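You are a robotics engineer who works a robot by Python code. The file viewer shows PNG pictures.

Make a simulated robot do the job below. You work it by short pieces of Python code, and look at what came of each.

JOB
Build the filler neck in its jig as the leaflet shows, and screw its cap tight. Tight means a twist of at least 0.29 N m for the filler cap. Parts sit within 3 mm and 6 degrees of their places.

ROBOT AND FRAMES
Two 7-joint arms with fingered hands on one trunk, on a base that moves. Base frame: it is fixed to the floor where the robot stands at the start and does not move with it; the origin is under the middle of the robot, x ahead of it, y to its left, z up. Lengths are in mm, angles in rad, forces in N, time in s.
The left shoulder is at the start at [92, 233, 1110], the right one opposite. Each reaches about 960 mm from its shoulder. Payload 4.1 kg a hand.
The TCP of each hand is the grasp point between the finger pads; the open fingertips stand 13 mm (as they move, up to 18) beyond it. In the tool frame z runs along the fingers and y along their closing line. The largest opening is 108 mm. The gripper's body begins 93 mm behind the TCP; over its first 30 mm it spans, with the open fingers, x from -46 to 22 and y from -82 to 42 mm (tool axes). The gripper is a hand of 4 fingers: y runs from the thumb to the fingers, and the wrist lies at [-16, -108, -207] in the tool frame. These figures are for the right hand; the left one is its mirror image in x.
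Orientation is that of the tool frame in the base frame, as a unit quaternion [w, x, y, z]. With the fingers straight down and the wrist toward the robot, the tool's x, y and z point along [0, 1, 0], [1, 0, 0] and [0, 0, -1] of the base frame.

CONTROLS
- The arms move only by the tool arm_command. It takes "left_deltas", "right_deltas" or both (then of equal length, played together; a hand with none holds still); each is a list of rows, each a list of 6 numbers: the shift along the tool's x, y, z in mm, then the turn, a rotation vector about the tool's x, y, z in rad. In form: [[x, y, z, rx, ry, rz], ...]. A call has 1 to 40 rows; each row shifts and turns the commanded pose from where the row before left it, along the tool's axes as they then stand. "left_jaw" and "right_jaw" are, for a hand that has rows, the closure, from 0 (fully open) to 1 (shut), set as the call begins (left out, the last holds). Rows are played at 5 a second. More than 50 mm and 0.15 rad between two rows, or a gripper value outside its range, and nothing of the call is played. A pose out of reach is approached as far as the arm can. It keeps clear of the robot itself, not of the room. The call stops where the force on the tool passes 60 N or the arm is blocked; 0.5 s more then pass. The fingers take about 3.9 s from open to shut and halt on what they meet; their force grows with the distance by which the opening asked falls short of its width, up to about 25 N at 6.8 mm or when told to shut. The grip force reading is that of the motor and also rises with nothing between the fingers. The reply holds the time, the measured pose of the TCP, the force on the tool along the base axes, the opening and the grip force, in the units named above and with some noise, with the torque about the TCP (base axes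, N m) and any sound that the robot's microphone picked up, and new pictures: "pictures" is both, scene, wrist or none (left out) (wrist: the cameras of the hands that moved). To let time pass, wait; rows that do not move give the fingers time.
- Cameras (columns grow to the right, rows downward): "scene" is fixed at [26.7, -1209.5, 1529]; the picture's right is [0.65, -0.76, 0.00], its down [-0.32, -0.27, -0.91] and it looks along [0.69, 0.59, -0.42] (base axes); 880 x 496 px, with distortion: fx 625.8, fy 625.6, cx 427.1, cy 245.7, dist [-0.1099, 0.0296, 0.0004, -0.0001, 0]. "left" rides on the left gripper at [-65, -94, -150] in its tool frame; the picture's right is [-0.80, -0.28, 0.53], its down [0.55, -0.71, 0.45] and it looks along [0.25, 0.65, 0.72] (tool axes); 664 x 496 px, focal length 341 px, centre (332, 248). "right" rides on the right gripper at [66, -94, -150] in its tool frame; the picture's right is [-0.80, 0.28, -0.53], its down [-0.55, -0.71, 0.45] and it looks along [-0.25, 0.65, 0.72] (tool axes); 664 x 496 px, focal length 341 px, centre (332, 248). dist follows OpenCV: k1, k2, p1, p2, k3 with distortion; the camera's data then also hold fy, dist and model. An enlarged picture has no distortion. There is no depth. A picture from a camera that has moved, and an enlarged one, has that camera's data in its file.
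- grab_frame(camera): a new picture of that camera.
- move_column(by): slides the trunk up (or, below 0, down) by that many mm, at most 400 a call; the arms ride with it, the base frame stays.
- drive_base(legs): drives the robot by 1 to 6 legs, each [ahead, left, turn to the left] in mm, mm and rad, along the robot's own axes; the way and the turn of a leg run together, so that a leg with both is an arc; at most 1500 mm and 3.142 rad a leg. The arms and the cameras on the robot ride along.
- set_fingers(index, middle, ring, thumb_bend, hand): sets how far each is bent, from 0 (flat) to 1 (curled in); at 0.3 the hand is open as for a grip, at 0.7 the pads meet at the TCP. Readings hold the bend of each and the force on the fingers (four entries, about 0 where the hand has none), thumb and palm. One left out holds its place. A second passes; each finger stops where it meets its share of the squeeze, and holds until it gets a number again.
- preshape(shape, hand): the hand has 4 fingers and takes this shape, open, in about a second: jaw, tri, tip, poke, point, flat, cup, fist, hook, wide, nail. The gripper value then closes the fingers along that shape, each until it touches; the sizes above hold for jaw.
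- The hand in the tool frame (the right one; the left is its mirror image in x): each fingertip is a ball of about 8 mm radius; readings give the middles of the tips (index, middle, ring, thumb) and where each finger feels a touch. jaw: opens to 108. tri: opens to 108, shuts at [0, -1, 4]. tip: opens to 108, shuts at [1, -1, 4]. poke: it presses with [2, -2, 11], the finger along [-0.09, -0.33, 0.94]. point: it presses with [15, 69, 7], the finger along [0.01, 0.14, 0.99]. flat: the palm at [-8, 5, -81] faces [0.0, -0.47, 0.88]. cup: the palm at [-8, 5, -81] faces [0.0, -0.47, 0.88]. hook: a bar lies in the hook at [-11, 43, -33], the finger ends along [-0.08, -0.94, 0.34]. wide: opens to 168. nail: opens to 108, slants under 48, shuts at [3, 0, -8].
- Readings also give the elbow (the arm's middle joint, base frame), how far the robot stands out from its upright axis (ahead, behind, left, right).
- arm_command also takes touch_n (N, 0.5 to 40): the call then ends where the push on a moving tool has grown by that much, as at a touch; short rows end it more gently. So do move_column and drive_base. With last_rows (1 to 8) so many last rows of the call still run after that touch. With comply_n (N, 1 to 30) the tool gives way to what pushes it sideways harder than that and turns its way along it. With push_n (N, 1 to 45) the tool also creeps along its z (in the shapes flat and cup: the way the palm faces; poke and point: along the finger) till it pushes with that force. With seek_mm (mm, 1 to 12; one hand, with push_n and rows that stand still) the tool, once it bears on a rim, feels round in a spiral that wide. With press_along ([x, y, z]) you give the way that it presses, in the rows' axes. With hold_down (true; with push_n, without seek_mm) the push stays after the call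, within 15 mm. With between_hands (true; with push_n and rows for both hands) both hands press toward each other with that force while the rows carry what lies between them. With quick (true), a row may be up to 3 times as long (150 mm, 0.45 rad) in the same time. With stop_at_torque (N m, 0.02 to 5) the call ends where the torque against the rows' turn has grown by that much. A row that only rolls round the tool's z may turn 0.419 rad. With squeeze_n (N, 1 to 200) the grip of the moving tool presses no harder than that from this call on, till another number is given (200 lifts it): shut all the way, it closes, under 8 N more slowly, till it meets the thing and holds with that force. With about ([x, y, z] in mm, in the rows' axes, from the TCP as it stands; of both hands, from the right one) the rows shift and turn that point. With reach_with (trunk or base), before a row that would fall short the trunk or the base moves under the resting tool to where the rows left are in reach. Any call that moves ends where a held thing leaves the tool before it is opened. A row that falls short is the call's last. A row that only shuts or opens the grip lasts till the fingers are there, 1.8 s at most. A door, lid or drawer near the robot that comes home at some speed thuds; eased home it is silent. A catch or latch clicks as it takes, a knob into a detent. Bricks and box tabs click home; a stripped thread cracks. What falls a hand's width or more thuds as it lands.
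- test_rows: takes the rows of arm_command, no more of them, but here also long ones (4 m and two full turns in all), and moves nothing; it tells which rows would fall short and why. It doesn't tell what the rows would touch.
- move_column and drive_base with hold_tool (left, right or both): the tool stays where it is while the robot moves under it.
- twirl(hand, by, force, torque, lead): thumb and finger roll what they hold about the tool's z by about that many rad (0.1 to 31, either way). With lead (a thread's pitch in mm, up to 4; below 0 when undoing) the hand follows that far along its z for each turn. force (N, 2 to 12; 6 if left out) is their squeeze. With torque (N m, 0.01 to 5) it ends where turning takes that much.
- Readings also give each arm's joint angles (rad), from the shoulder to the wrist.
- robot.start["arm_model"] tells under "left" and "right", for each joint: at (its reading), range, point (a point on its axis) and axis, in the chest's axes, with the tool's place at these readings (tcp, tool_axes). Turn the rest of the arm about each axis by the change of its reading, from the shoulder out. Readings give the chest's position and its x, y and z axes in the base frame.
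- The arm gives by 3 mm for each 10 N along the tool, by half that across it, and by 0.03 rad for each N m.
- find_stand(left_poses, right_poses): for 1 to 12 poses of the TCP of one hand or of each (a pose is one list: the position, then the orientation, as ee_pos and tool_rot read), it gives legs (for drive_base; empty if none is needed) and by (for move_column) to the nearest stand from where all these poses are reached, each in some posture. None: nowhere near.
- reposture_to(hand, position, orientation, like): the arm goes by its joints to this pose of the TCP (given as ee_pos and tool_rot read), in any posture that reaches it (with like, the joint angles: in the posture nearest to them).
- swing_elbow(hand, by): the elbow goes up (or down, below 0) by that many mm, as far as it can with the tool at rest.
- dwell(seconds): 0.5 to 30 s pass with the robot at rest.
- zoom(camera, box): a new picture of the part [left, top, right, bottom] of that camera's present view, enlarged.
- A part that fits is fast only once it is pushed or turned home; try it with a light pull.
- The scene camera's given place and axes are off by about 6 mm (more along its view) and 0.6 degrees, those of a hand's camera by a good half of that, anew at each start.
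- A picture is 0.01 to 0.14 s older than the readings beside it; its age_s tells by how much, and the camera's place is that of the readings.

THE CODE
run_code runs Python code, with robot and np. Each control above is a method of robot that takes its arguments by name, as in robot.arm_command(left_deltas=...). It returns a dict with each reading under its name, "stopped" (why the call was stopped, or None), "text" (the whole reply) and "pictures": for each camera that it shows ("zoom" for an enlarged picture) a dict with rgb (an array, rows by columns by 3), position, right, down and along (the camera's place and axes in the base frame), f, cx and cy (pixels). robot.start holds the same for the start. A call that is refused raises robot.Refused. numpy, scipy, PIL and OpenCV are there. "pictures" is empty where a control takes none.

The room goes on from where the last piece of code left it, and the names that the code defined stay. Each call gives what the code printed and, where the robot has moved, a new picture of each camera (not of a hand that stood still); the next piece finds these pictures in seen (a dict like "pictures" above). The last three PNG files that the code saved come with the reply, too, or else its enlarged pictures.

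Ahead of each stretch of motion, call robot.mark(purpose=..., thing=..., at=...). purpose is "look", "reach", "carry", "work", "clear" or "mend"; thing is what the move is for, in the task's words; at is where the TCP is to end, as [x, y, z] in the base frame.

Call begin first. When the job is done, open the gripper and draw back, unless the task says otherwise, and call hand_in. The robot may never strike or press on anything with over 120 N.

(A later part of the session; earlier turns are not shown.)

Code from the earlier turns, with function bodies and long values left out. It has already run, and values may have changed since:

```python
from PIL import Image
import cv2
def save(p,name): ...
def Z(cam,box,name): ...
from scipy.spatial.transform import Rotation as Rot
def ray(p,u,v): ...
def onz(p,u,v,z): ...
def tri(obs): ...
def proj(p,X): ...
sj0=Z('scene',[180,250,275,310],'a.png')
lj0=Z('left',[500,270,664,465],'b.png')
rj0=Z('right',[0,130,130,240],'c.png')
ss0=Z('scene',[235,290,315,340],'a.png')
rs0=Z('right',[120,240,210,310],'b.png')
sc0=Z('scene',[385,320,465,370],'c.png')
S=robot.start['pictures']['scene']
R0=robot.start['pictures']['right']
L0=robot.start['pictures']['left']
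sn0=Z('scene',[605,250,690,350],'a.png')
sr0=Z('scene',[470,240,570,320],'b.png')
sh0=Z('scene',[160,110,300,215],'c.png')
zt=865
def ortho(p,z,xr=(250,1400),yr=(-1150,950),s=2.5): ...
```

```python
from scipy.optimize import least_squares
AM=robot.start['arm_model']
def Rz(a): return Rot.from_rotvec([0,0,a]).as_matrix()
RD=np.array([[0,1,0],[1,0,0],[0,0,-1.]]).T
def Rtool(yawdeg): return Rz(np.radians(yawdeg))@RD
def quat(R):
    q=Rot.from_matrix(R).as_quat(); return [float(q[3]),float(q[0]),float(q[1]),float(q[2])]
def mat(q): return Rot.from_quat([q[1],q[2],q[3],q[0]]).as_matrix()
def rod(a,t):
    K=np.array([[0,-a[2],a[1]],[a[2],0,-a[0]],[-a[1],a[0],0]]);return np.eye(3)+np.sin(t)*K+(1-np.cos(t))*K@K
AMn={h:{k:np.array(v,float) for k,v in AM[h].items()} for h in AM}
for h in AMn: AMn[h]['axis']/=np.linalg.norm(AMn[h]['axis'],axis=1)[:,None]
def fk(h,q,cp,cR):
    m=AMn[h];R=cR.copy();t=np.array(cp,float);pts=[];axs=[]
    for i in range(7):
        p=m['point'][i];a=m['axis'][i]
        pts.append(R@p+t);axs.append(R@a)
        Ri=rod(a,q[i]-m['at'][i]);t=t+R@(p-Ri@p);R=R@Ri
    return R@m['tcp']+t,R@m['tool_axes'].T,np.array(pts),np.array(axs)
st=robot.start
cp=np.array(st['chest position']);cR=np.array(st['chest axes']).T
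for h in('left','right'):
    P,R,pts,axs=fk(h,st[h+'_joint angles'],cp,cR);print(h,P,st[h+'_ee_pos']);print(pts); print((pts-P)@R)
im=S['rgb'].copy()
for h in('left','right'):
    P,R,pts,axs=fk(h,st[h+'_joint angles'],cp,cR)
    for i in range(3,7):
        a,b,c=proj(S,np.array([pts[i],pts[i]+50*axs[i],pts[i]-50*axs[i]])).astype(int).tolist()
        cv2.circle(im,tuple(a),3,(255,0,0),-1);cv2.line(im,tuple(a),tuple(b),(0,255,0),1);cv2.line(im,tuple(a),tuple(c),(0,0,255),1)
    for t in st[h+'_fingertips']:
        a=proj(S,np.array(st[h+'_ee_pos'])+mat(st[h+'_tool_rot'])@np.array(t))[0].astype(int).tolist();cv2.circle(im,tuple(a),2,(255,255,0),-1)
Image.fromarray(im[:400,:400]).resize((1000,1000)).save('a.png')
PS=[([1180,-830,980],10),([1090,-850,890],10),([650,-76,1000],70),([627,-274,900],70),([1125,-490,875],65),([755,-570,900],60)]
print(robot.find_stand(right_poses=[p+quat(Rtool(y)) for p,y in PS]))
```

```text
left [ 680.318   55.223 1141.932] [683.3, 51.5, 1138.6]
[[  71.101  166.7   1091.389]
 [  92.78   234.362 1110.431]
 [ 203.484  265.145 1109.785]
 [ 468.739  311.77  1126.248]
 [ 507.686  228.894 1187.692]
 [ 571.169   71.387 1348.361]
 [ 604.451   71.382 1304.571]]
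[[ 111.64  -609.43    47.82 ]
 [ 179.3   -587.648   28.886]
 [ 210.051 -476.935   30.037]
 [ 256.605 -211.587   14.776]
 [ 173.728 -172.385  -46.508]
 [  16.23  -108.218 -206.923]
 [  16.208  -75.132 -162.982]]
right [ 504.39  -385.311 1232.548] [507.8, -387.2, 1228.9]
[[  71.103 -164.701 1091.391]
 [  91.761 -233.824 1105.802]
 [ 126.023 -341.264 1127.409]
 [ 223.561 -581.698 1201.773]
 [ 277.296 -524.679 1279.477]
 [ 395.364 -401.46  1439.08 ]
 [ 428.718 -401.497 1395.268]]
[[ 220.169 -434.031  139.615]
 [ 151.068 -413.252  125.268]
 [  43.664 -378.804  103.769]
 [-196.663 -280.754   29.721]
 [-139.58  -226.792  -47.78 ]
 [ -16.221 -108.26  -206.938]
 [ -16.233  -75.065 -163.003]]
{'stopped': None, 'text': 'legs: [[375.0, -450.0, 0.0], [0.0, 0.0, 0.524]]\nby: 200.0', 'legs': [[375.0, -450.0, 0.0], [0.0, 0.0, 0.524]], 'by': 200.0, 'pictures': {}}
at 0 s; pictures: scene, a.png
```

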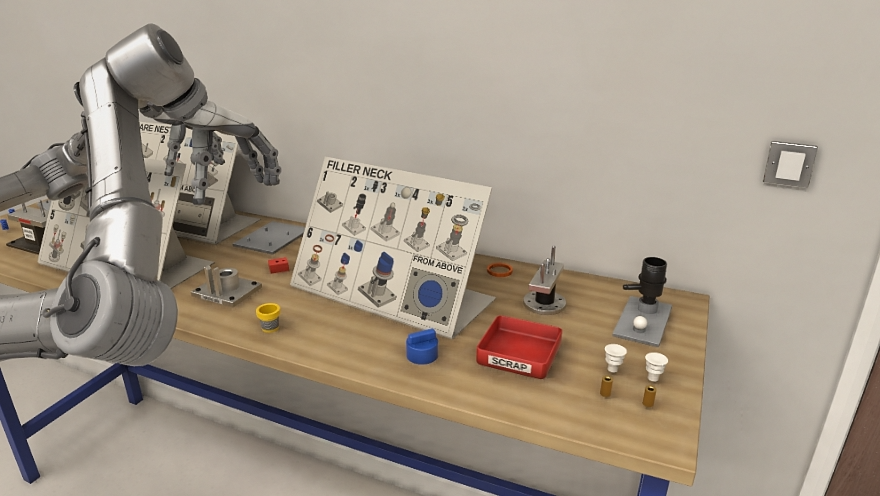

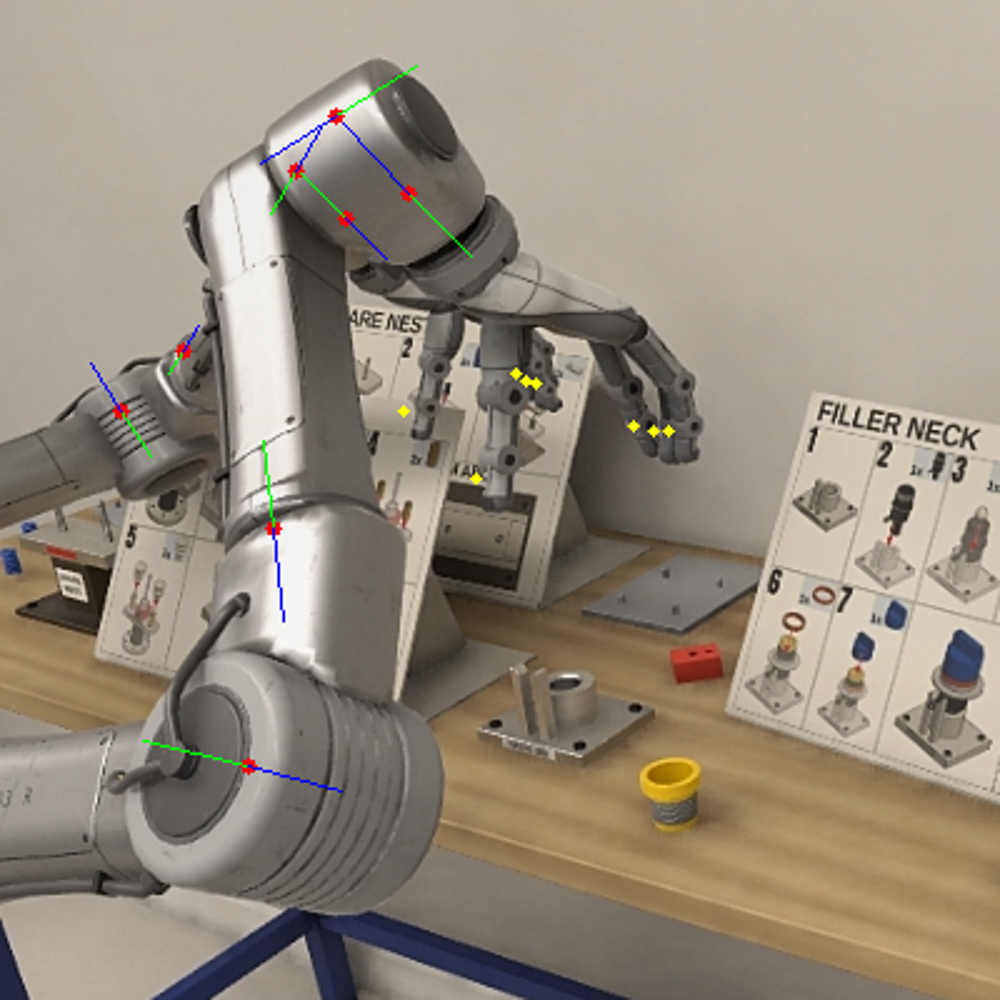

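```python
def Zq(cam,box): return robot.zoom(camera=cam,box=box)['pictures']['zoom']
sl0=Zq('scene',[285,150,505,340]); rl0=Zq('right',[140,0,440,290]); ll0=Zq('left',[460,0,664,240]); lp0=Zq('left',[295,140,545,335]); rp0=Zq('right',[0,0,200,150]); rc0=Zq('right',[310,275,410,350])
robot.mark(purpose='reach',thing='filler neck (trunk up, so the hands pass over the leaflets)',at=[508,-387,1459])
r=robot.move_column(by=230)
print(r['text'])
```

```text
t: 3.4
left_ee_pos: [683.9, 52.1, 1366.3]
left_tool_rot: [-0.002, 0.707, 0.707, 0.0]
left_contact_force: [-0.4, -0.1, 0.6]
left_moment: [0.0, -0.03, 0.01]
left_gripper_width: 107.8
left_grip_force: 0.0
left_shape: jaw
left_bend: [0.3, 0.3, 0.3, 0.3]
left_finger forces: [0.0, 0.0, 0.1, 0.0, 0.0, 0.0]
left_fingertips: [[-8.6, 61.4, 3.7], [9.6, 60.5, 4.0], [28.2, 62.1, -0.3], [7.5, -60.8, 2.0]]
left_joint angles: [1.48, 0.557, -0.66, 1.728, 0.951, -1.983, 1.124]
left_elbow: [468.1, 311.9, 1351.9]
right_ee_pos: [508.2, -389.2, 1458.2]
right_tool_rot: [-0.001, 0.707, 0.707, 0.001]
right_contact_force: [-0.1, -0.3, 0.8]
right_moment: [0.01, 0.0, 0.02]
right_gripper_width: 108.1
right_grip_force: 0.1
right_shape: jaw
right_bend: [0.3, 0.3, 0.3, 0.3]
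right_finger forces: [0.0, 0.0, 0.0, 0.0, 0.1, 0.0]
right_fingertips: [[8.9, 60.9, 3.8], [-9.8, 61.8, 4.1], [-28.0, 61.6, 0.2], [-7.4, -61.1, 1.6]]
right_joint angles: [1.253, 1.552, -0.293, 2.07, 1.676, -1.824, 0.867]
right_elbow: [218.9, -581.4, 1431.9]
trunk travel left (down, up): [-828.0, 112.0]
robot x, y, heading: [1.6, -0.3, 0.002]
stands out: [766.0, 289.0, 383.0, 662.0]
chest position: [4.9, -1.7, 1320.5]
chest axes: [[1.0, 0.0, -0.0043], [0.0, 1.0, 0.0015], [0.0043, -0.0015, 1.0]]
at 3 s; pictures: scene, right, left, 031_zoom.png, 032_zoom.png, 033_zoom.png
```

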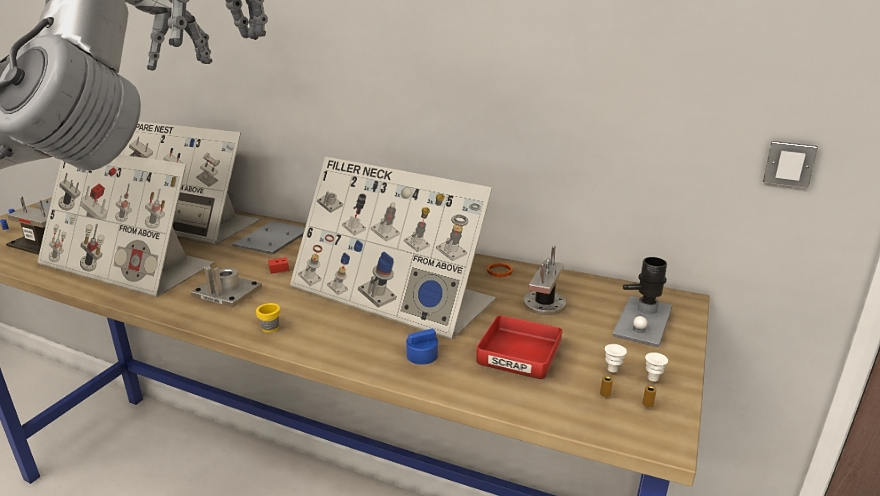

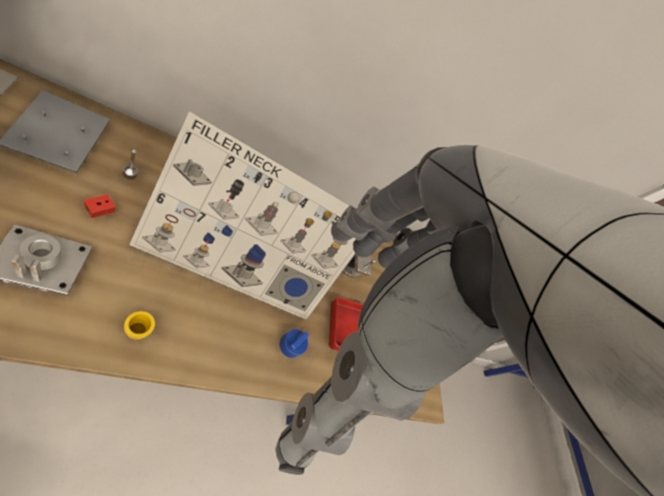

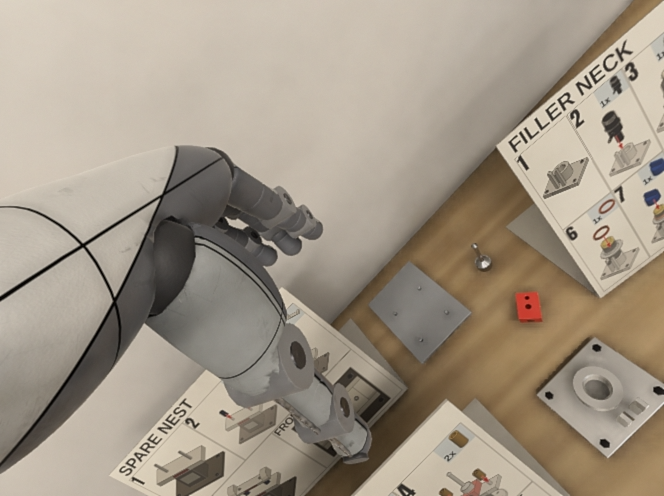

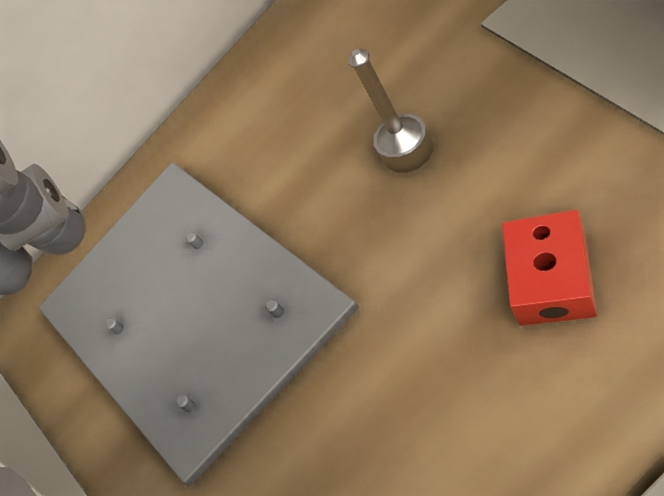

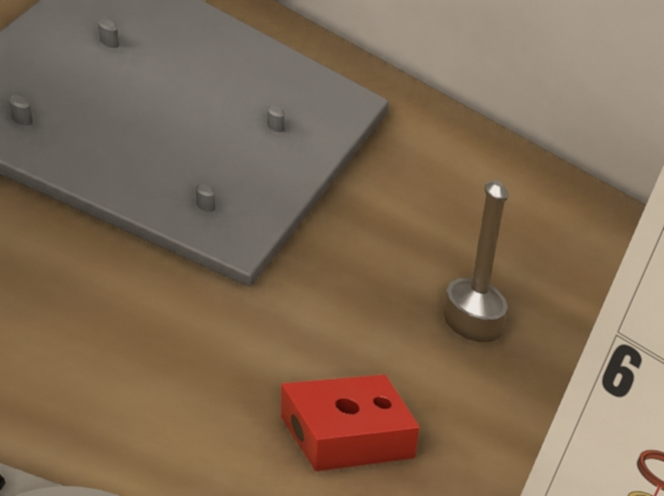

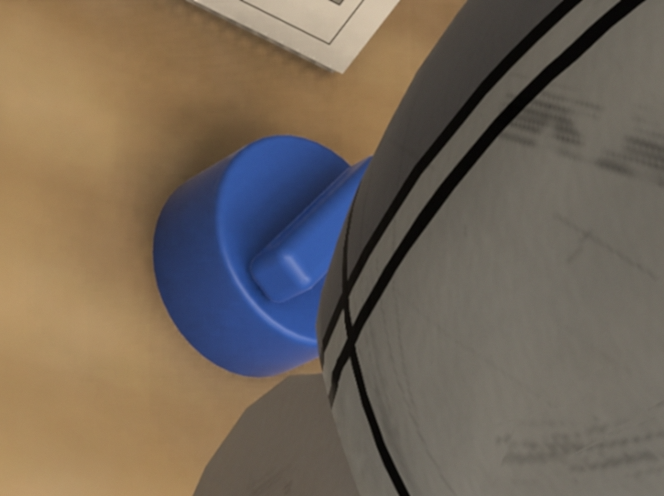

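```python
st1=r; S1=seen['scene'];R1=seen['right'];L1=seen['left']
ll1=Z('left',[470,0,664,200],'a.png')
sl1=Z('scene',[0,170,130,290],'b.png')
lb1=Z('left',[280,330,520,496],'c.png')
```

```text
at 3 s; pictures: a.png, b.png, c.png
```

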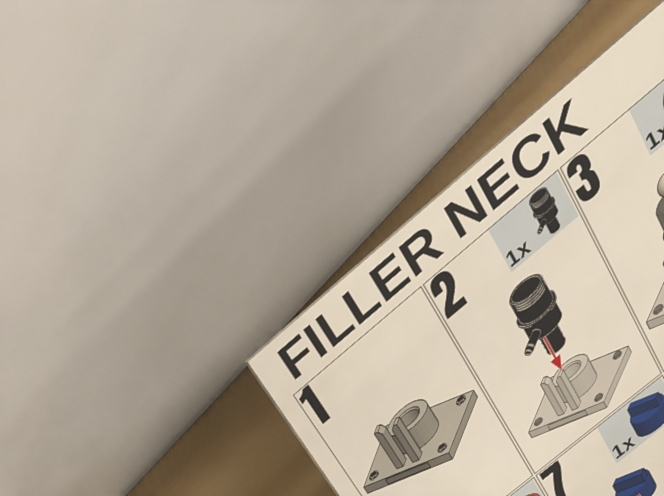

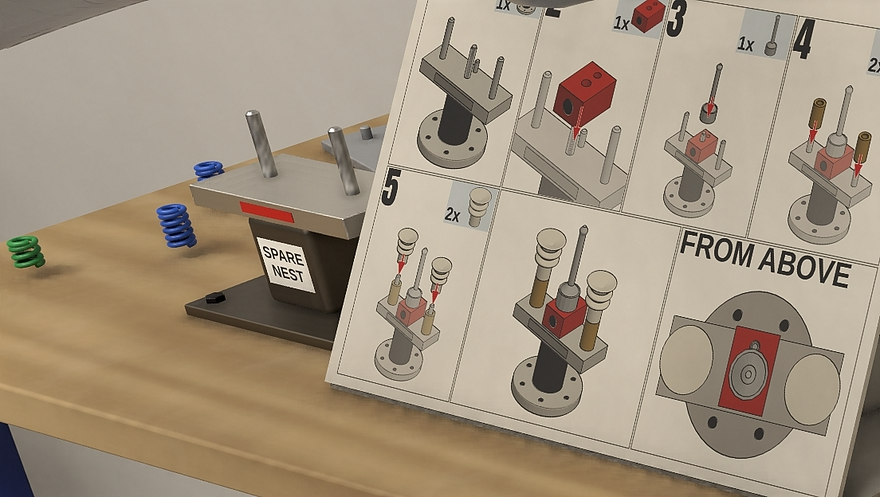

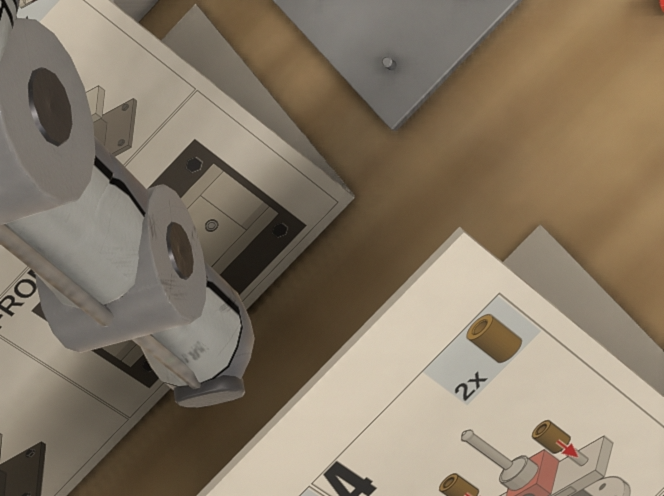

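```python
lj1=Z('left',[530,330,664,465],'a.png')
rj1=Z('right',[0,190,170,345],'b.png')
rc1=Z('right',[260,250,400,370],'c.png')
rl1=Zq('right',[120,100,370,330]); lp1=Zq('left',[360,200,610,370]); rp1=Zq('right',[0,80,190,230]); ll1b=Zq('left',[490,90,664,300])
```

```text
at 3 s; pictures: a.png, b.png, c.png
```

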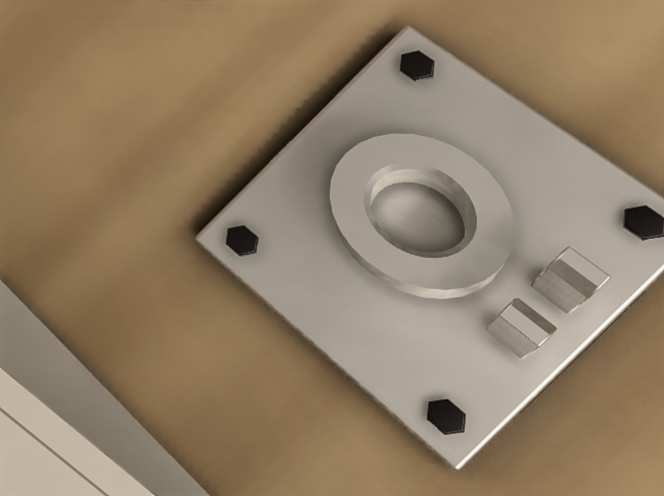

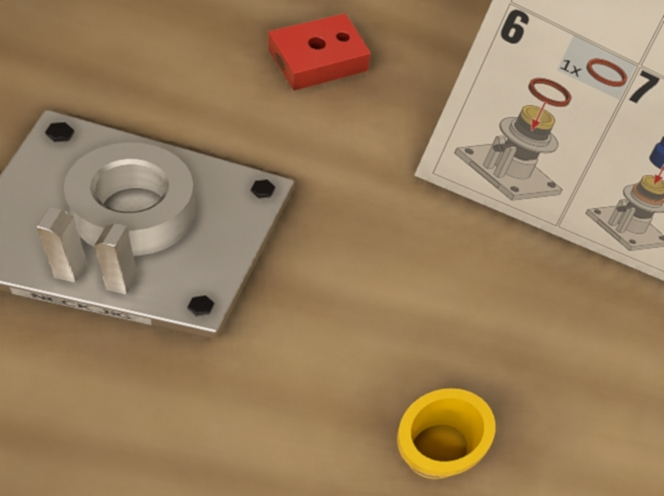

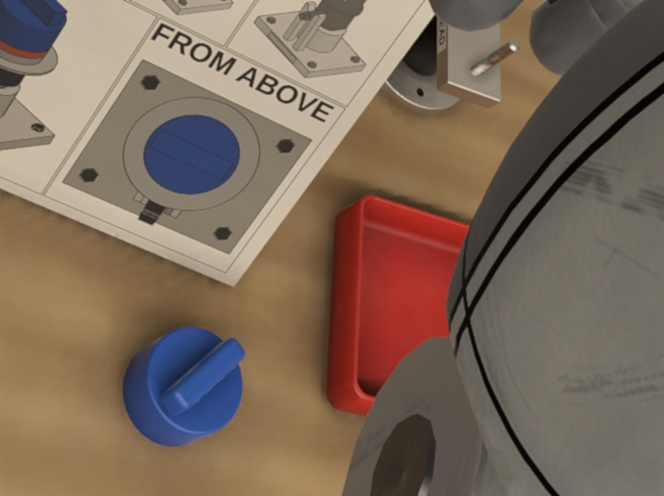

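```python
from scipy.sparse import lil_matrix
def camR(p):
    M=np.stack([p['right'],p['down'],p['along']],1);U,_,V=np.linalg.svd(M);return U@V
CAL={c:np.zeros(6) for c in('scene','left','right')}
def tag(p,cam,view): p['cam']=cam;p['view']=view;return p
for p in (S,sj0,ss0,sc0,sn0,sr0,sh0,sl0,S1,sl1): tag(p,'scene','S')
for p in (L0,lj0,ll0,lp0): tag(p,'left','L0')
for p in (R0,rj0,rs0,rl0,rp0,rc0): tag(p,'right','R0')
for p in (L1,ll1,lb1,lj1,lp1,ll1b): tag(p,'left','L1')
for p in (R1,rj1,rc1,rl1,rp1): tag(p,'right','R1')
def cal(p,d=None):
    d=CAL[p['cam']] if d is None else d
    R=camR(p);q=dict(p);q['position']=np.array(p['position'])+R@d[:3];R2=R@Rot.from_rotvec(d[3:]).as_matrix()
    q['right'],q['down'],q['along']=R2.T;return q
# rectify leaflet in each view and match
A0=np.array([762,-170,868.]);eu=np.array([65,-416,0.]);eu/=np.linalg.norm(eu);ev=np.array([163,30,253.]);ev-=eu*(ev@eu);ev/=np.linalg.norm(ev)
sc=2.0
def leafP(u,v): return A0+np.multiply.outer((u/sc-20),eu)+np.multiply.outer((320-v/sc),ev)
def rect(p):
    U,V=np.meshgrid(np.arange(940),np.arange(700));uv=proj(p,leafP(U.ravel(),V.ravel()))
    g=cv2.cvtColor(p['rgb'],cv2.COLOR_RGB2GRAY)
    return cv2.remap(g,uv[:,0].reshape(U.shape).astype('f4'),uv[:,1].reshape(U.shape).astype('f4'),cv2.INTER_CUBIC)
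views=[sl0,rl0,ll0,rl1,ll1b]
ims=[rect(p) for p in views]
sift=cv2.SIFT_create();k0,d0=sift.detectAndCompute(ims[0],None)
OBS={}
def add(n,p,u,v,s=1.0): OBS.setdefault(n,[]).append((p,float(u),float(v),s))
grid=[(u,v) for u in(100,220,380,540,700,820) for v in(130,330,560)]
for i,(u,v) in enumerate(grid): add('leaf%d'%i,sl0,*proj(sl0,leafP(np.array([u]),np.array([v])))[0],0.5)
for p,im in zip(views[1:],ims[1:]):
    k,d=sift.detectAndCompute(im,None)
    m=[a for a,b in cv2.BFMatcher().knnMatch(d0,d,2) if a.distance<0.75*b.distance]
    a=np.float32([k0[x.queryIdx].pt for x in m]);b=np.float32([k[x.trainIdx].pt for x in m])
    ok=np.linalg.norm(a-b,axis=1)<70;a=a[ok];b=b[ok]
    H,inl=cv2.findHomography(a,b,cv2.RANSAC,1.5);inl=inl.ravel()>0;hull=cv2.convexHull(a[inl]);n=0
    for i,(u,v) in enumerate(grid):
        if cv2.pointPolygonTest(hull,(u,v),True)>-15:
            w=cv2.perspectiveTransform(np.float32([[[u,v]]]),H)[0,0];add('leaf%d'%i,p,*proj(p,leafP(w[:1],w[1:]))[0],0.5);n+=1
    print(p['view'],inl.sum(),n)
for n,l in dict(bFR=[(sj0,666,267),(lj0,506,56),(rj0,373,206),(lj1,417,64),(rj1,262,187)],bNR=[(sj0,479,391),(rj0,252,402),(lj1,644,221),(rj1,201,304)],bNL=[(sj0,194,321),(lj0,541,420),(lj1,446,415)],bFL=[(lj0,324,240),(lj1,241,240),(rj1,59,130)],
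  socket=[(sj0,431,189),(lj0,514,195),(rj0,109,156),(lj1,420,210),(rj1,129,186)],strainer=[(ss0,373,190),(rs0,311,250),(rj1,447,430)],
  redbig=[(lp0,544,261),(rp0,347,406),(rj1,317,43),(sj0,858,94)],redsmall=[(lp0,541,232),(rp0,382,402),(rj1,343,37)],pintop=[(lp0,359,55),(rp0,495,186)]).items():
    for p,u,v in l: add(n,p,u,v,1.2)
FIX={}
def tips(st,h): return np.array(st[h+'_ee_pos'])+np.array(st[h+'_fingertips'])@mat(st[h+'_tool_rot']).T
for n,X,u,v in[('t0',tips(st,'right')[3],304,424),('t1',tips(st,'right')[2],655,335),('t2',tips(st,'right')[0],587,327),('t3',tips(st,'left')[3],156,295)]:
    FIX[n]=X;add(n,sh0,u,v,3)
PT={}
def BA(verbose=True,sp=0.4,sr=0.0012):
    names=[n for n in OBS if n not in FIX and len({o[0]['view'] for o in OBS[n]})>1]
    vs=sorted({o[0]['view'] for n in OBS for o in OBS[n]}-{'S'})
    cams=['scene','left','right']
    X0=[PT[n] if n in PT else tri([(cal(p),u,v) for p,u,v,s in OBS[n]])[0] for n in names]
    x0=np.concatenate([CAL[c] for c in cams]+[np.zeros(6*len(vs))]+X0)
    ob=[(n,)+o for n in names+list(FIX) for o in OBS[n]]
    ci=np.array([cams.index(o[1]['cam']) for o in ob]);vi=np.array([vs.index(o[1]['view']) if o[1]['view']!='S' else len(vs) for o in ob])
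    pi=np.array([(names+list(FIX)).index(o[0]) for o in ob]);Rc=np.array([camR(o[1]) for o in ob]);Pc=np.array([o[1]['position'] for o in ob])
    def nrm(o):
        d=camR(o[1]).T@ray(o[1],o[2],o[3])[1];return d[:2]/d[2]
    xy=np.array([nrm(o) for o in ob]);w=np.array([o[1]['f']/o[4] for o in ob]);F=np.array(list(FIX.values()))
    pr=np.array([[6,6,10,.011,.011,.011],[3.5,3.5,5,.006,.006,.006],[3.5,3.5,5,.006,.006,.006]])
    def res(x):
        C=x[:18].reshape(3,6);V=np.vstack([x[18:18+6*len(vs)].reshape(-1,6),np.zeros(6)]);X=np.vstack([x[18+6*len(vs):].reshape(-1,3),F])
        d=C[ci]+V[vi];l=np.einsum('nij,ni->nj',Rc,X[pi]-Pc)-d[:,:3];l=Rot.from_rotvec(d[:,3:]).inv().apply(l)
        return np.concatenate([((l[:,:2]/l[:,2:]-xy)*w[:,None]).ravel(),(C/pr).ravel(),(V[:-1]/np.array([sp]*3+[sr]*3)).ravel()])
    so=least_squares(res,x0,x_scale='jac',loss='soft_l1',f_scale=2);x=so.x
    cov=np.linalg.inv(so.jac.T@so.jac);sd=np.sqrt(np.diag(cov))
    for i,c in enumerate(cams): CAL[c]=x[6*i:6*i+6];print(c,CAL[c][:3],np.degrees(CAL[c][3:]),'sd',sd[6*i:6*i+3],np.degrees(sd[6*i+3:6*i+6]))
    r=res(x)[:2*len(ob)].reshape(-1,2);print('rms',np.sqrt((r**2).mean()))
    for o,e in zip(ob,r):
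        if np.abs(e).max()>2.5: print(' out',o[0],o[1]['view'],e)
    for i,n in enumerate(names):
        k=18+6*len(vs)+3*i;PT[n]=x[k:k+3]
        if verbose and not n.startswith(('leaf','f_')): print(n,PT[n],sd[k:k+3])
BA()
```

```text
R0 184 14
L0 82 3
R1 200 15
L1 154 6
scene [  0.498  -0.752 -18.124] [ 0.537 -0.36   0.113] sd [2.579 2.742 4.102] [0.161 0.14  0.181]
left [2.554 1.083 2.502] [-0.194  0.233  0.424] sd [2.262 1.67  2.135] [0.179 0.193 0.168]
right [-0.168  0.28   6.474] [-0.217  0.045 -0.338] sd [2.08  2.148 1.552] [0.177 0.159 0.147]
rms 0.30087952245851834
bFR [ 693.054 -114.17   895.279] [1.813 2.662 1.607]
bNR [ 620.336 -136.108  895.036] [1.768 2.603 1.533]
bNL [592.503 -43.914 895.083] [1.762 2.656 1.584]
bFL [665.45  -21.942 894.953] [1.87  2.711 2.354]
socket [647.026 -77.866 924.821] [1.751 2.625 1.516]
strainer [ 614.257 -280.349  923.369] [1.784 2.511 1.378]
redbig [786.402 -76.029 902.017] [1.938 2.788 1.796]
redsmall [799.44  -83.328 902.533] [2.03  2.793 2.02 ]
pintop [894.856 -64.472 967.729] [2.256 2.872 2.031]
at 3 s; pictures: none, as the robot has not moved
```

```python
def T(*obs): return tri([(cal(p),u,v) for p,u,v in obs])
def O(p,u,v,z): return onz(cal(p),u,v,z)
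def zat(p,u,v,xy):
    o,d=ray(cal(p),u,v);t=((np.array(xy[:2])-o[:2])@d[:2])/(d[:2]@d[:2]);return o+t*d
c=T((sj0,490,433),(rj0,285,458));print('plate top corner',c,'bottom',zat(sj0,493,471,c[0]))
print('leafFL',T((rj1,416,176),(L1,602,298),(sl0,166,353)))
print('leafFR',T((rc1,235,286),(sc0,708,178),(rc0,343,73)))
print('leafTL',T((ll1,247,362),(sl0,258,18),(R1,190,112)))
zt=881
tl=T((ll1,247,362),(sl0,258,18),(R1,190,112))[0]
print('leafTR',O(sl0,692,98,tl[2]))
print('leaf2 TR',T((S1,184,165),(lb1,460,228)),'FR',O(S1,157,294,zt),'FL',O(S1,38,263,zt))
print('leaf3 TR',T((S1,240,131),(L1,283,288)),'FR',O(S1,216,242,zt))
for n,(u,v) in dict(front1=(178,330),FR=(695,471),BR=(709,295),back1=(565,269),back2=(250,215),leafBR=(495,298)).items(): print(n,O(S,u,v,zt))
print('post tops',T((sj0,269,134),(lj1,533,317),(rj1,49,217)),T((sj0,351,152),(lj1,586,267),(rj1,116,235)))
def fitcirc(p,pts,z):
    P=np.array([O(p,u,v,z)[:2] for u,v in pts]);A=np.c_[2*P,np.ones(len(P))];s=np.linalg.lstsq(A,(P**2).sum(1),rcond=None)[0]
    r=np.sqrt(s[2]+s[0]**2+s[1]**2);return np.array([s[0],s[1],z]),round(2*r,2),np.round(np.linalg.norm(P-s[:2],axis=1)-r,2)
print('socket outer',fitcirc(lj0,[(415,180),(500,116),(616,208),(530,277)],924.8),'inner',fitcirc(lj0,[(451,187),(507,145),(576,203),(521,244)],924.8))
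print('strainer',fitcirc(rs0,[(169,250),(305,131),(453,250),(315,369)],923.4),fitcirc(rs0,[(204,250),(308,159),(420,250),(315,340)],923.4))
print('strainer bottom',fitcirc(ss0,[(313,390),(340,414),(380,420),(430,411),(465,394),(481,370)],zt))
print('cap bottom',fitcirc(sc0,[(256,365),(290,408),(350,433),(410,440),(480,430),(540,398),(568,355)],zt))
print('seal top',fitcirc(sr0,[(235,171),(310,142),(392,180),(316,209)],zt+8),fitcirc(sr0,[(248,172),(311,149),(379,178),(315,202)],zt+8))
print('stand corners',[O(sn0,u,v,zt+7) for u,v in[(262,412),(498,468),(563,271),(350,226)]])
print('gripper jig',O(sr0,592,380,zt+7),'pin',zat(sr0,648,36,O(sr0,592,380,zt+7)+[33,10,0]))
def circ(c,d,n=90):
    a=np.linspace(0,2*np.pi,n);return np.array(c)+np.c_[np.cos(a),np.sin(a),0*a]*d/2
def overlay(p,circs,name,pts=(),up=1,gam=1.0):
    im=(255*(p['rgb']/255.)**gam).astype('u1');im=cv2.resize(im,None,fx=up,fy=up,interpolation=cv2.INTER_CUBIC);q=cal(p)
    cols=[(0,255,0),(255,0,255),(0,255,255),(255,0,0),(255,255,0)]
    for i,(c,d) in enumerate(circs):
        for u,v in (proj(q,circ(c,d))+.5)*up-.5: cv2.circle(im,(int(round(u)),int(round(v))),1,cols[i%5],-1)
    for X in pts:
        u,v=(proj(q,np.array(X))[0]+.5)*up-.5;cv2.drawMarker(im,(int(round(u)),int(round(v))),(255,0,0),0,9)
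    Image.fromarray(im).save(name)
sn1=tag(Zq('scene',[618,252,682,302]),'scene','S');overlay(sn1,[],'a.png',gam=.6)
sn2=tag(Zq('scene',[608,294,680,346]),'scene','S');overlay(sn2,[],'b.png',gam=.8)
```

```text
plate top corner (array([ 612.764, -151.137,  891.092]), [0.3, 0.3]) bottom [ 612.407 -150.938  880.032]
leafFL (array([ 751.055, -168.562,  885.152]), [1.2, 0.8, 0.4])
leafFR (array([ 818.66 , -583.652,  884.653]), [1.2, 0.5, 0.7])
leafTL (array([ 900.158, -144.043, 1145.476]), [0.9, 0.8, 1.5])
leafTR [ 967.68  -557.308 1145.476]
leaf2 TR (array([ 665.655,   65.015, 1142.686]), [3.1, 3.1]) FR [529.711  30.926 881.   ] FL [402.255 424.775 881.   ]
leaf3 TR (array([ 905.106,  208.866, 1150.611]), [1.5, 1.5]) FR [777.965 185.174 881.   ]
front1 [ 483.639 -146.895  881.   ]
FR [  769.704 -1074.656   881.   ]
BR [1324.615 -908.219  881.   ]
back1 [1231.665 -595.215  881.   ]
back2 [952.398 282.781 881.   ]
leafBR [1007.262 -550.335  881.   ]
post tops (array([605.398, -78.454, 957.813]), [1.1, 1.4, 0.9]) (array([ 613.12 , -102.173,  956.134]), [0.4, 0.9, 0.6])
socket outer (array([647.82 , -77.867, 924.8  ]), np.float64(51.38), array([-0.13,  0.13, -0.14,  0.13])) inner (array([647.661, -78.156, 924.8  ]), np.float64(31.83), array([-0.01,  0.01, -0.01,  0.01]))
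strainer (array([ 614.539, -280.332,  923.4  ]), np.float64(47.01), array([ 0.03, -0.03,  0.03, -0.03])) (array([ 614.373, -280.278,  923.4  ]), np.float64(35.75), array([ 0.02, -0.02,  0.02, -0.02]))
strainer bottom (array([ 613.536, -282.091,  881.   ]), np.float64(33.53), array([ 0.03, -0.06,  0.08, -0.13,  0.14, -0.06]))
cap bottom (array([ 740.696, -574.545,  881.   ]), np.float64(58.57), array([-0.02, -0.03, -0.01,  0.15,  0.05, -0.31,  0.18]))
seal top (array([1120.997, -483.435,  889.   ]), np.float64(58.6), array([ 0.38, -0.38,  0.38, -0.39])) (array([1120.859, -483.555,  889.   ]), np.float64(47.67), array([ 0.93, -0.96,  0.91, -0.95]))
stand corners [array([1026.519, -816.473,  888.   ]), array([1047.979, -902.97 ,  888.   ]), array([1215.135, -864.019,  888.   ]), array([1193.996, -777.588,  888.   ])]
gripper jig [1053.191 -646.506  888.   ] pin [1087.089 -638.159 1003.228]
at 3 s; pictures: a.png, b.png
```

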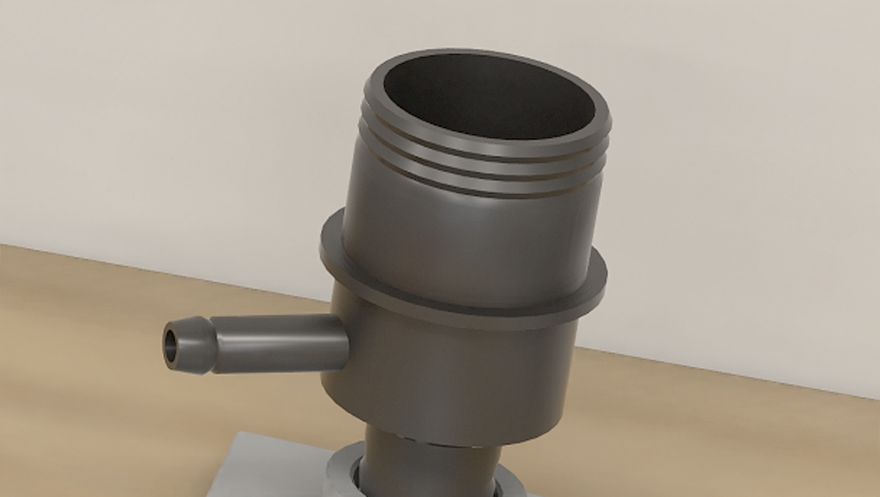

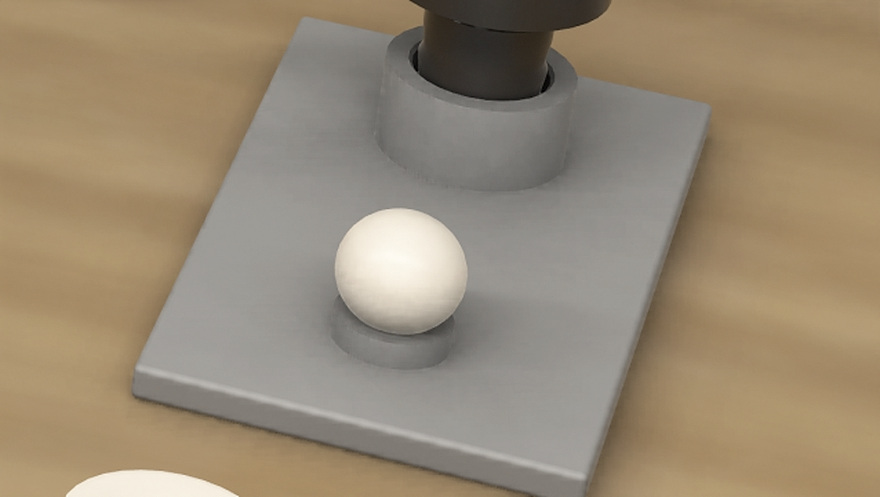

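```python
print('plate thick',zat(sn2,136,366,O(sn2,134,395,zt)))
zp=zat(sn2,136,366,O(sn2,134,395,zt))[2]
nb=fitcirc(sn2,[(378,130),(400,161),(445,183),(495,190),(540,183),(568,162)],zp);print('neck socket',nb)
bb=fitcirc(sn2,[(332,330),(350,351),(380,364),(405,367),(435,361),(451,346)],zp);print('ball seat',bb)
N=nb[0];top=zat(sn1,489,96,N);print('neck top',top,fitcirc(sn1,[(383,80),(460,53),(595,112),(520,139)],top[2]),fitcirc(sn1,[(371,80),(460,48),(607,114),(520,146)],top[2]))
for nm,pts in dict(collar=[(320,245),(350,279),(420,307),(500,316),(570,304),(607,270)],bodybot=[(321,380),(350,414),(410,437),(480,446),(530,440),(560,420)],thread=[(359,128),(390,165),(450,191),(520,199),(575,192),(605,165)]).items():
    best=min((np.linalg.norm(fitcirc(sn1,pts,z)[0][:2]-top[:2]),z) for z in np.arange(900,1010,.25));print(nm,best,fitcirc(sn1,pts,best[1]))
B=zat(sn2,401,271,bb[0]);print('ball',B,126/sn2['f']*((B-cal(sn2)['position'])@cal(sn2)['along']))
for z in(938,940,942,944,946,948):
    a=O(sn1,171,347,z);b=O(sn1,340,342,z);print(z,a-top,b-top,np.degrees(np.arctan2(*(a-top)[1::-1])),np.degrees(np.arctan2(*(a-b)[1::-1])))
print('jig dir',np.degrees(np.arctan2(*(PT['bNR']+PT['bNL']-PT['bFR']-PT['bFL'])[1::-1])))
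# hidden map
LEAF=[np.array([[751,-168.6,882],[818.7,-583.7,882],[967.7,-557.3,1146],[900,-144,1146]]),
      np.array([[402,425,882],[530,31,882],[670,70,1146],[542,464,1146]]),
      np.array([[680,590,882],[778,185,882],[915,212,1146],[817,617,1146]])]
def hit(o,P,Q):
    e1=Q[1]-Q[0];e2=Q[3]-Q[0];n=np.cross(e1,e2);d=P-o;t=((Q[0]-o)@n)/(d@n);X=o+t[:,None]*d-Q[0]
    ab=np.linalg.lstsq(np.c_[e1,e2],X.T,rcond=None)[0];return (t>0)&(t<1)&(ab>0).all(0)&(ab<1).all(0)
xs=np.arange(1400,200,-2.5);ys=np.arange(1100,-1150,-2.5);Xg,Yg=np.meshgrid(xs,ys,indexing='ij');PG=np.c_[Xg.ravel(),Yg.ravel(),np.full(Xg.size,zt)]
def mosaic(ps,name):
    out=np.zeros(Xg.shape+(3,),'u1')
    hm=np.zeros((496,664),'u1');cv2.fillPoly(hm,[np.array([[664,200],[480,143],[425,147],[328,220],[350,280],[355,325],[272,465],[310,478],[420,410],[500,345],[600,496],[664,496]])],1)
    for p in ps:
        q=cal(p);uv=proj(q,PG);d=PG-q['position'];ok=(d@q['along']/np.linalg.norm(d,axis=1)>.55)&(uv[:,0]>=0)&(uv[:,1]>=0)&(uv[:,0]<p['rgb'].shape[1]-1)&(uv[:,1]<495)
        for Q in LEAF: ok&=~hit(q['position'],PG,Q)
        ui=np.clip(np.round(uv).astype(int),0,[p['rgb'].shape[1]-1,495])
        if p['cam']!='scene': ok&=(hm if p['cam']=='right' else hm[:,::-1])[ui[:,1],ui[:,0]]==0
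        out.reshape(-1,3)[ok]=p['rgb'][ui[ok,1],ui[ok,0]]
    for x in range(400,1400,200):
        r_=int((1400-x)/2.5);cv2.putText(out,str(x),(0,r_),0,.4,(0,255,0))
    for y in range(-1000,1100,200):
        c_=int((1100-y)/2.5);cv2.putText(out,str(y),(c_,10),0,.4,(0,255,0))
    Image.fromarray(out).save(name)
mosaic([S1,R1,R0,L1,L0],'a.png')
```

```text
plate thick [1029.653 -815.378  887.971]
neck socket (array([1163.414, -830.868,  887.971]), np.float64(39.79), array([ 0.01, -0.28,  0.43,  0.07, -0.53,  0.28]))
ball seat (array([1074.914, -850.645,  887.971]), np.float64(23.58), array([-0.01, -0.13,  0.24,  0.09, -0.39,  0.2 ]))
neck top [1163.214 -830.278  997.844] (array([1163.444, -830.075,  997.844]), np.float64(40.86), array([ 0.09, -0.09,  0.09, -0.1 ])) (array([1163.073, -830.208,  997.844]), np.float64(46.02), array([-0.19,  0.18, -0.19,  0.19]))
collar (np.float64(0.886284260693099), np.float64(961.75)) (array([1163.024, -829.412,  961.75 ]), np.float64(56.51), array([-0.5 ,  0.34,  0.55, -0.15, -0.87,  0.6 ]))
bodybot (np.float64(0.1258569734205128), np.float64(929.75)) (array([1163.315, -830.204,  929.75 ]), np.float64(48.28), array([-0.11,  0.28, -0.19, -0.1 ,  0.14, -0.02]))
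thread (np.float64(0.39451007669637383), np.float64(986.25)) (array([1163.531, -830.513,  986.25 ]), np.float64(47.6), array([ 0.36, -0.72,  0.35,  0.08,  0.06, -0.15]))
ball [1074.905 -850.619  903.875] 26.219374533471647
938 [-33.582  45.186 -59.844] [ -8.625  19.361 -59.844] 126.61977588138748 134.02186015350784
940 [-37.303  43.733 -57.844] [-12.429  17.995 -57.844] 130.46334781758623 134.02186015350776
942 [-41.024  42.28  -55.844] [-16.233  16.628 -55.844] 134.1361956343108 134.02186015350804
944 [-44.745  40.827 -53.844] [-20.038  15.261 -53.844] 137.62139271194874 134.02186015350782
946 [-48.466  39.375 -51.844] [-23.842  13.895 -51.844] 140.9092011771436 134.0218601535077
948 [-52.187  37.922 -49.844] [-27.646  12.528 -49.844] 143.99612229009674 134.02186015350787
jig dir -163.22493431560733
at 3 s; pictures: a.png
```

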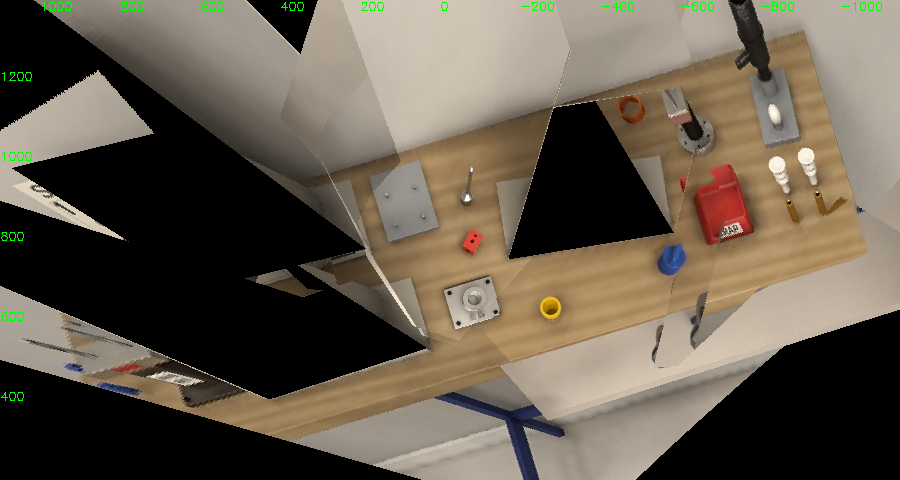

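```python
WN=np.array([0.955,0.297,0]);WP=np.array([1231.7,-595.2,0]);FP=np.array([483.6,-146.9,0])
def dquad(P,Q):
    e1=Q[1]-Q[0];e2=Q[3]-Q[0];X=P-Q[0];a=np.clip(X@e1/(e1@e1),0,1);b=np.clip(X@e2/(e2@e2),0,1)
    return np.linalg.norm(X-a[:,None]*e1-b[:,None]*e2,axis=1)
def spheres(h,P,R,pts,axs):
    s=1 if h=='right' else -1;L=[]
    for t in np.linspace(0.2,1,6): L.append((*(pts[1]+t*(pts[3]-pts[1])),55))
    L.append((*pts[3],80))
    for t in np.linspace(0.15,1,10): L.append((*(pts[3]+t*(pts[5]-pts[3])),55))
    L.append((*(pts[5]-40*axs[5]),42));L.append((*(pts[5]+20*axs[5]),42));L.append((*pts[6],48))
    for x,y,z,r in[(-14,-45,-125,42),(-14,-10,-100,42),(-14,25,-80,38),(-10,45,-40,32),(0,-45,-60,25),(66,-94,-150,25)]: L.append((*(P+R@[s*x,y,z]),r))
    return np.array(L)
def clear(h,P,R,pts,axs):
    Sx=spheres(h,P,R,pts,axs);c=Sx[:,:3];r=Sx[:,3]
    return min((dquad(c,Q)-r).min() for Q in LEAF),((WP-c)@WN-r).min()
def swivels(h,P,R,cp,cR):
    m=AMn[h];sh=cp+cR@m['point'][1];s=1 if h=='right' else -1;W=P+R@[-16.2*s,-108.2,-207]
    l1=np.linalg.norm(m['point'][3]-m['point'][1]);l2=np.linalg.norm(m['point'][5]-m['point'][3]);d=np.linalg.norm(W-sh)
    return sh,W,d,l1,l2
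def ik(h,P,R,cp,cR,q0,ez=None):
    m=AMn[h]
    def res(q):
        p,r,pts,axs=fk(h,q,cp,cR);e=np.r_[(p-P),200*Rot.from_matrix(r@R.T).as_rotvec()]
        return np.r_[e,0.05*(pts[3][2]-ez)] if ez is not None else np.r_[e,.05*(q-q0)]
    so=least_squares(res,np.clip(q0,m['range'][:,0]+.02,m['range'][:,1]-.02),bounds=(m['range'][:,0],m['range'][:,1]),max_nfev=40)
    return so.x,np.linalg.norm(so.fun[:6])
def margin(h,q): m=AMn[h]['range'];return np.minimum(q-m[:,0],m[:,1]-q).min()
TG=dict(neck=([1163,-830,980],0),ball=([1075,-851,908],10),jig=([647,-78,1080],63),strainer=([614,-280,922],63),seal=([1121,-483,893],70),flange=([1060,-330,895],95),cap=([741,-575,910],60))
q0=np.array([1.3,1.2,-.5,1.4,1.2,-1,1.])
for x,y,hd in[(330,-500,20),(340,-560,30),(360,-620,40),(380,-680,45)]:
    cp_=np.array([x,y,1320.5]);cR_=Rz(np.radians(hd));print('stand',x,y,hd,'edge',round((FP-cp_)@WN))
    for n,(P,yw) in TG.items():
        P=np.array(P,float);R=Rtool(yw);out=[]
        for ez in(1230,1330):
            q,e=ik('right',P,R,cp_,cR_,q0,ez);f=fk('right',q,cp_,cR_);out.append('ez%d e%.0f m%.2f cl%.0f w%.0f'%(f[2][3][2],e,margin('right',q),*clear('right',*f)))
        print('  ',n,round(swivels('right',P,R,cp_,cR_)[2]),out,np.round(q,1))
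```

```text
stand 330 -500 20 edge 252
   neck 604 ['ez1230 e0 m1.02 cl204 w63', 'ez1329 e0 m1.00 cl204 w63'] [ 1.   1.4 -1.5  1.5  0.9 -0.6  1.2]
   ball 564 ['ez1230 e0 m0.85 cl216 w150', 'ez1330 e0 m0.84 cl216 w150'] [ 0.9  1.5 -1.7  1.6  0.4 -0.3  1.6]
   jig 525 ['ez1229 e0 m0.43 cl79 w307', 'ez1330 e0 m0.51 cl79 w290'] [ 1.6  0.1 -1.5  1.9  0.8 -1.2  1.5]
   strainer 380 ['ez1229 e0 m0.24 cl72 w286', 'ez1329 e0 m0.26 cl111 w279'] [ 1.6  0.2 -2.2  2.3  0.2 -1.2  2.2]
   seal 660 ['ez1229 e0 m1.18 cl51 w5', 'ez1323 e0 m0.20 cl41 w5'] [ 1.4  0.8 -2.   1.1  2.7 -0.4 -1. ]
   flange 687 ['ez1230 e0 m0.93 cl-34 w28', 'ez1303 e0 m0.00 cl-1 w28'] [ 1.5  0.4 -2.   0.8  2.9 -0.7 -1.3]
   cap 304 ['ez1229 e0 m0.04 cl36 w391', 'ez1329 e0 m0.13 cl36 w391'] [ 1.2  1.3 -2.4  2.4 -0.5 -0.7  1.8]
stand 340 -560 30 edge 260
   neck 559 ['ez1230 e0 m0.84 cl204 w63', 'ez1329 e0 m0.82 cl204 w63'] [ 0.6  1.6 -1.1  1.7  0.8 -0.7  1.3]
   ball 520 ['ez1230 e0 m0.70 cl216 w150', 'ez1330 e0 m0.74 cl216 w150'] [ 0.3  1.6 -1.2  1.8  0.3 -0.4  1.7]
   jig 545 ['ez1230 e0 m0.47 cl79 w295', 'ez1329 e0 m0.56 cl79 w278'] [ 1.6  0.2 -1.5  1.8  0.8 -1.2  1.5]
   strainer 397 ['ez1229 e0 m0.29 cl55 w262', 'ez1330 e0 m0.29 cl111 w265'] [ 1.6  0.2 -2.2  2.2  0.3 -1.2  2.3]
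   seal 628 ['ez1230 e0 m1.09 cl64 w5', 'ez1329 e0 m0.60 cl59 w5'] [ 1.4  1.  -2.   1.4  2.1 -0.2 -0.4]
   flange 665 ['ez1229 e0 m1.06 cl-21 w28', 'ez1324 e0 m0.02 cl14 w28'] [ 1.5  0.6 -2.   1.   2.8 -0.5 -1.2]
   cap 280 ['ez1235 e0 m0.00 cl36 w391', 'ez1329 e0 m0.00 cl36 w320'] [ 1.3  1.2 -2.6  2.4 -0.5 -1.   2.1]
stand 360 -620 40 edge 259
   neck 512 ['ez1229 e0 m0.67 cl204 w63', 'ez1329 e0 m0.66 cl204 w63'] [-0.1  1.6 -0.5  1.8  0.7 -0.8  1.5]
   ball 475 ['ez1230 e0 m0.56 cl216 w150', 'ez1330 e0 m0.60 cl216 w150'] [-0.4  1.6 -0.5  1.9  0.2 -0.5  1.8]
   jig 565 ['ez1229 e0 m0.51 cl79 w283', 'ez1330 e0 m0.61 cl79 w266'] [ 1.6  0.2 -1.5  1.7  0.9 -1.3  1.6]
   strainer 415 ['ez1230 e0 m0.34 cl42 w242', 'ez1329 e0 m0.34 cl111 w254'] [ 1.6  0.3 -2.2  2.2  0.4 -1.2  2.3]
   seal 594 ['ez1229 e0 m0.93 cl66 w5', 'ez1326 e0 m0.49 cl71 w5'] [ 1.3  1.2 -2.1  1.5  0.7 -0.   1. ]
   flange 639 ['ez1230 e0 m1.15 cl1 w28', 'ez1329 e0 m0.40 cl29 w28'] [ 1.4  0.8 -2.   1.3  2.5 -0.3 -0.8]
   cap 261 ['ez1291 e1 m0.00 cl35 w255', 'ez1299 e0 m0.00 cl36 w245'] [ 1.2  1.1 -2.6  2.5 -0.5 -1.2  2.2]
stand 380 -680 45 edge 257
   neck 477 ['ez1230 e0 m0.55 cl204 w63', 'ez1329 e0 m0.55 cl204 w63'] [-0.4  1.6 -0.3  2.   0.6 -0.9  1.6]
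   ball 439 ['ez1230 e0 m0.45 cl216 w150', 'ez1330 e0 m0.49 cl216 w150'] [-0.6  1.6 -0.3  2.   0.1 -0.7  1.9]
   jig 604 ['ez1230 e0 m0.46 cl79 w300', 'ez1330 e0 m0.56 cl79 w281'] [ 1.6  0.2 -1.5  1.5  0.9 -1.2  1.5]
   strainer 451 ['ez1230 e0 m0.45 cl43 w244', 'ez1329 e0 m0.44 cl111 w260'] [ 1.6  0.2 -2.1  2.1  0.5 -1.2  2.3]
   seal 580 ['ez1230 e0 m0.88 cl70 w5', 'ez1321 e0 m0.51 cl78 w5'] [ 1.2  1.2 -2.1  1.5  0.2 -0.   1.5]
   flange 637 ['ez1230 e0 m1.13 cl14 w28', 'ez1329 e0 m0.57 cl35 w28'] [ 1.4  0.8 -2.   1.3  2.3 -0.3 -0.6]
   cap 262 ['ez1285 e6 m0.00 cl32 w200', 'ez1286 e6 m0.00 cl32 w200'] [ 1.3  0.9 -2.6  2.5 -0.4 -1.4  2.3]
at 3 s; pictures: none, as the robot has not moved
```

```python
th=np.radians(40);d=Rz(-th/2)@np.array([353,-640,0])/(np.sin(th/2)/(th/2))
robot.mark(purpose='reach',thing='filler neck',at=[994,-611,1458])
r=robot.drive_base(legs=[[float(d[0]),float(d[1]),float(th)]]);st2=r
print(r['text'])
```

```text
t: 8.4
left_ee_pos: [844.3, -159.9, 1367.9]
left_tool_rot: [-0.001, 0.417, 0.909, 0.0]
left_contact_force: [0.7, -0.4, 0.3]
left_moment: [-0.02, -0.01, 0.01]
left_gripper_width: 107.8
left_grip_force: 0.1
left_shape: jaw
left_bend: [0.3, 0.3, 0.3, 0.3]
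left_finger forces: [0.0, 0.0, 0.1, 0.0, 0.0, 0.0]
left_fingertips: [[-8.6, 61.4, 3.7], [9.6, 60.5, 4.0], [28.2, 62.1, -0.3], [7.5, -60.8, 2.0]]
left_joint angles: [1.482, 0.557, -0.66, 1.728, 0.951, -1.984, 1.126]
left_elbow: [511.2, -106.6, 1355.3]
right_ee_pos: [1000.0, -608.3, 1460.2]
right_tool_rot: [-0.001, 0.416, 0.909, -0.001]
right_contact_force: [-0.7, 0.5, -1.0]
right_moment: [-0.02, -0.03, -0.02]
right_gripper_width: 108.1
right_grip_force: 0.1
right_shape: jaw
right_bend: [0.3, 0.3, 0.3, 0.3]
right_finger forces: [0.0, 0.0, 0.0, 0.0, 0.1, 0.0]
right_fingertips: [[8.9, 60.9, 3.8], [-9.8, 61.8, 4.1], [-28.0, 61.6, 0.2], [-7.4, -61.1, 1.6]]
right_joint angles: [1.255, 1.55, -0.293, 2.07, 1.676, -1.824, 0.867]
right_elbow: [908.5, -943.4, 1431.7]
trunk travel left (down, up): [-828.0, 112.0]
robot x, y, heading: [360.4, -646.8, 0.715]
stands out: [766.0, 289.0, 383.0, 662.0]
chest position: [366.1, -643.3, 1320.9]
chest axes: [[0.7576, 0.6527, -0.004], [-0.6527, 0.7576, 0.0018], [0.0042, 0.0013, 1.0]]
at 8 s; pictures: scene, right, left
```

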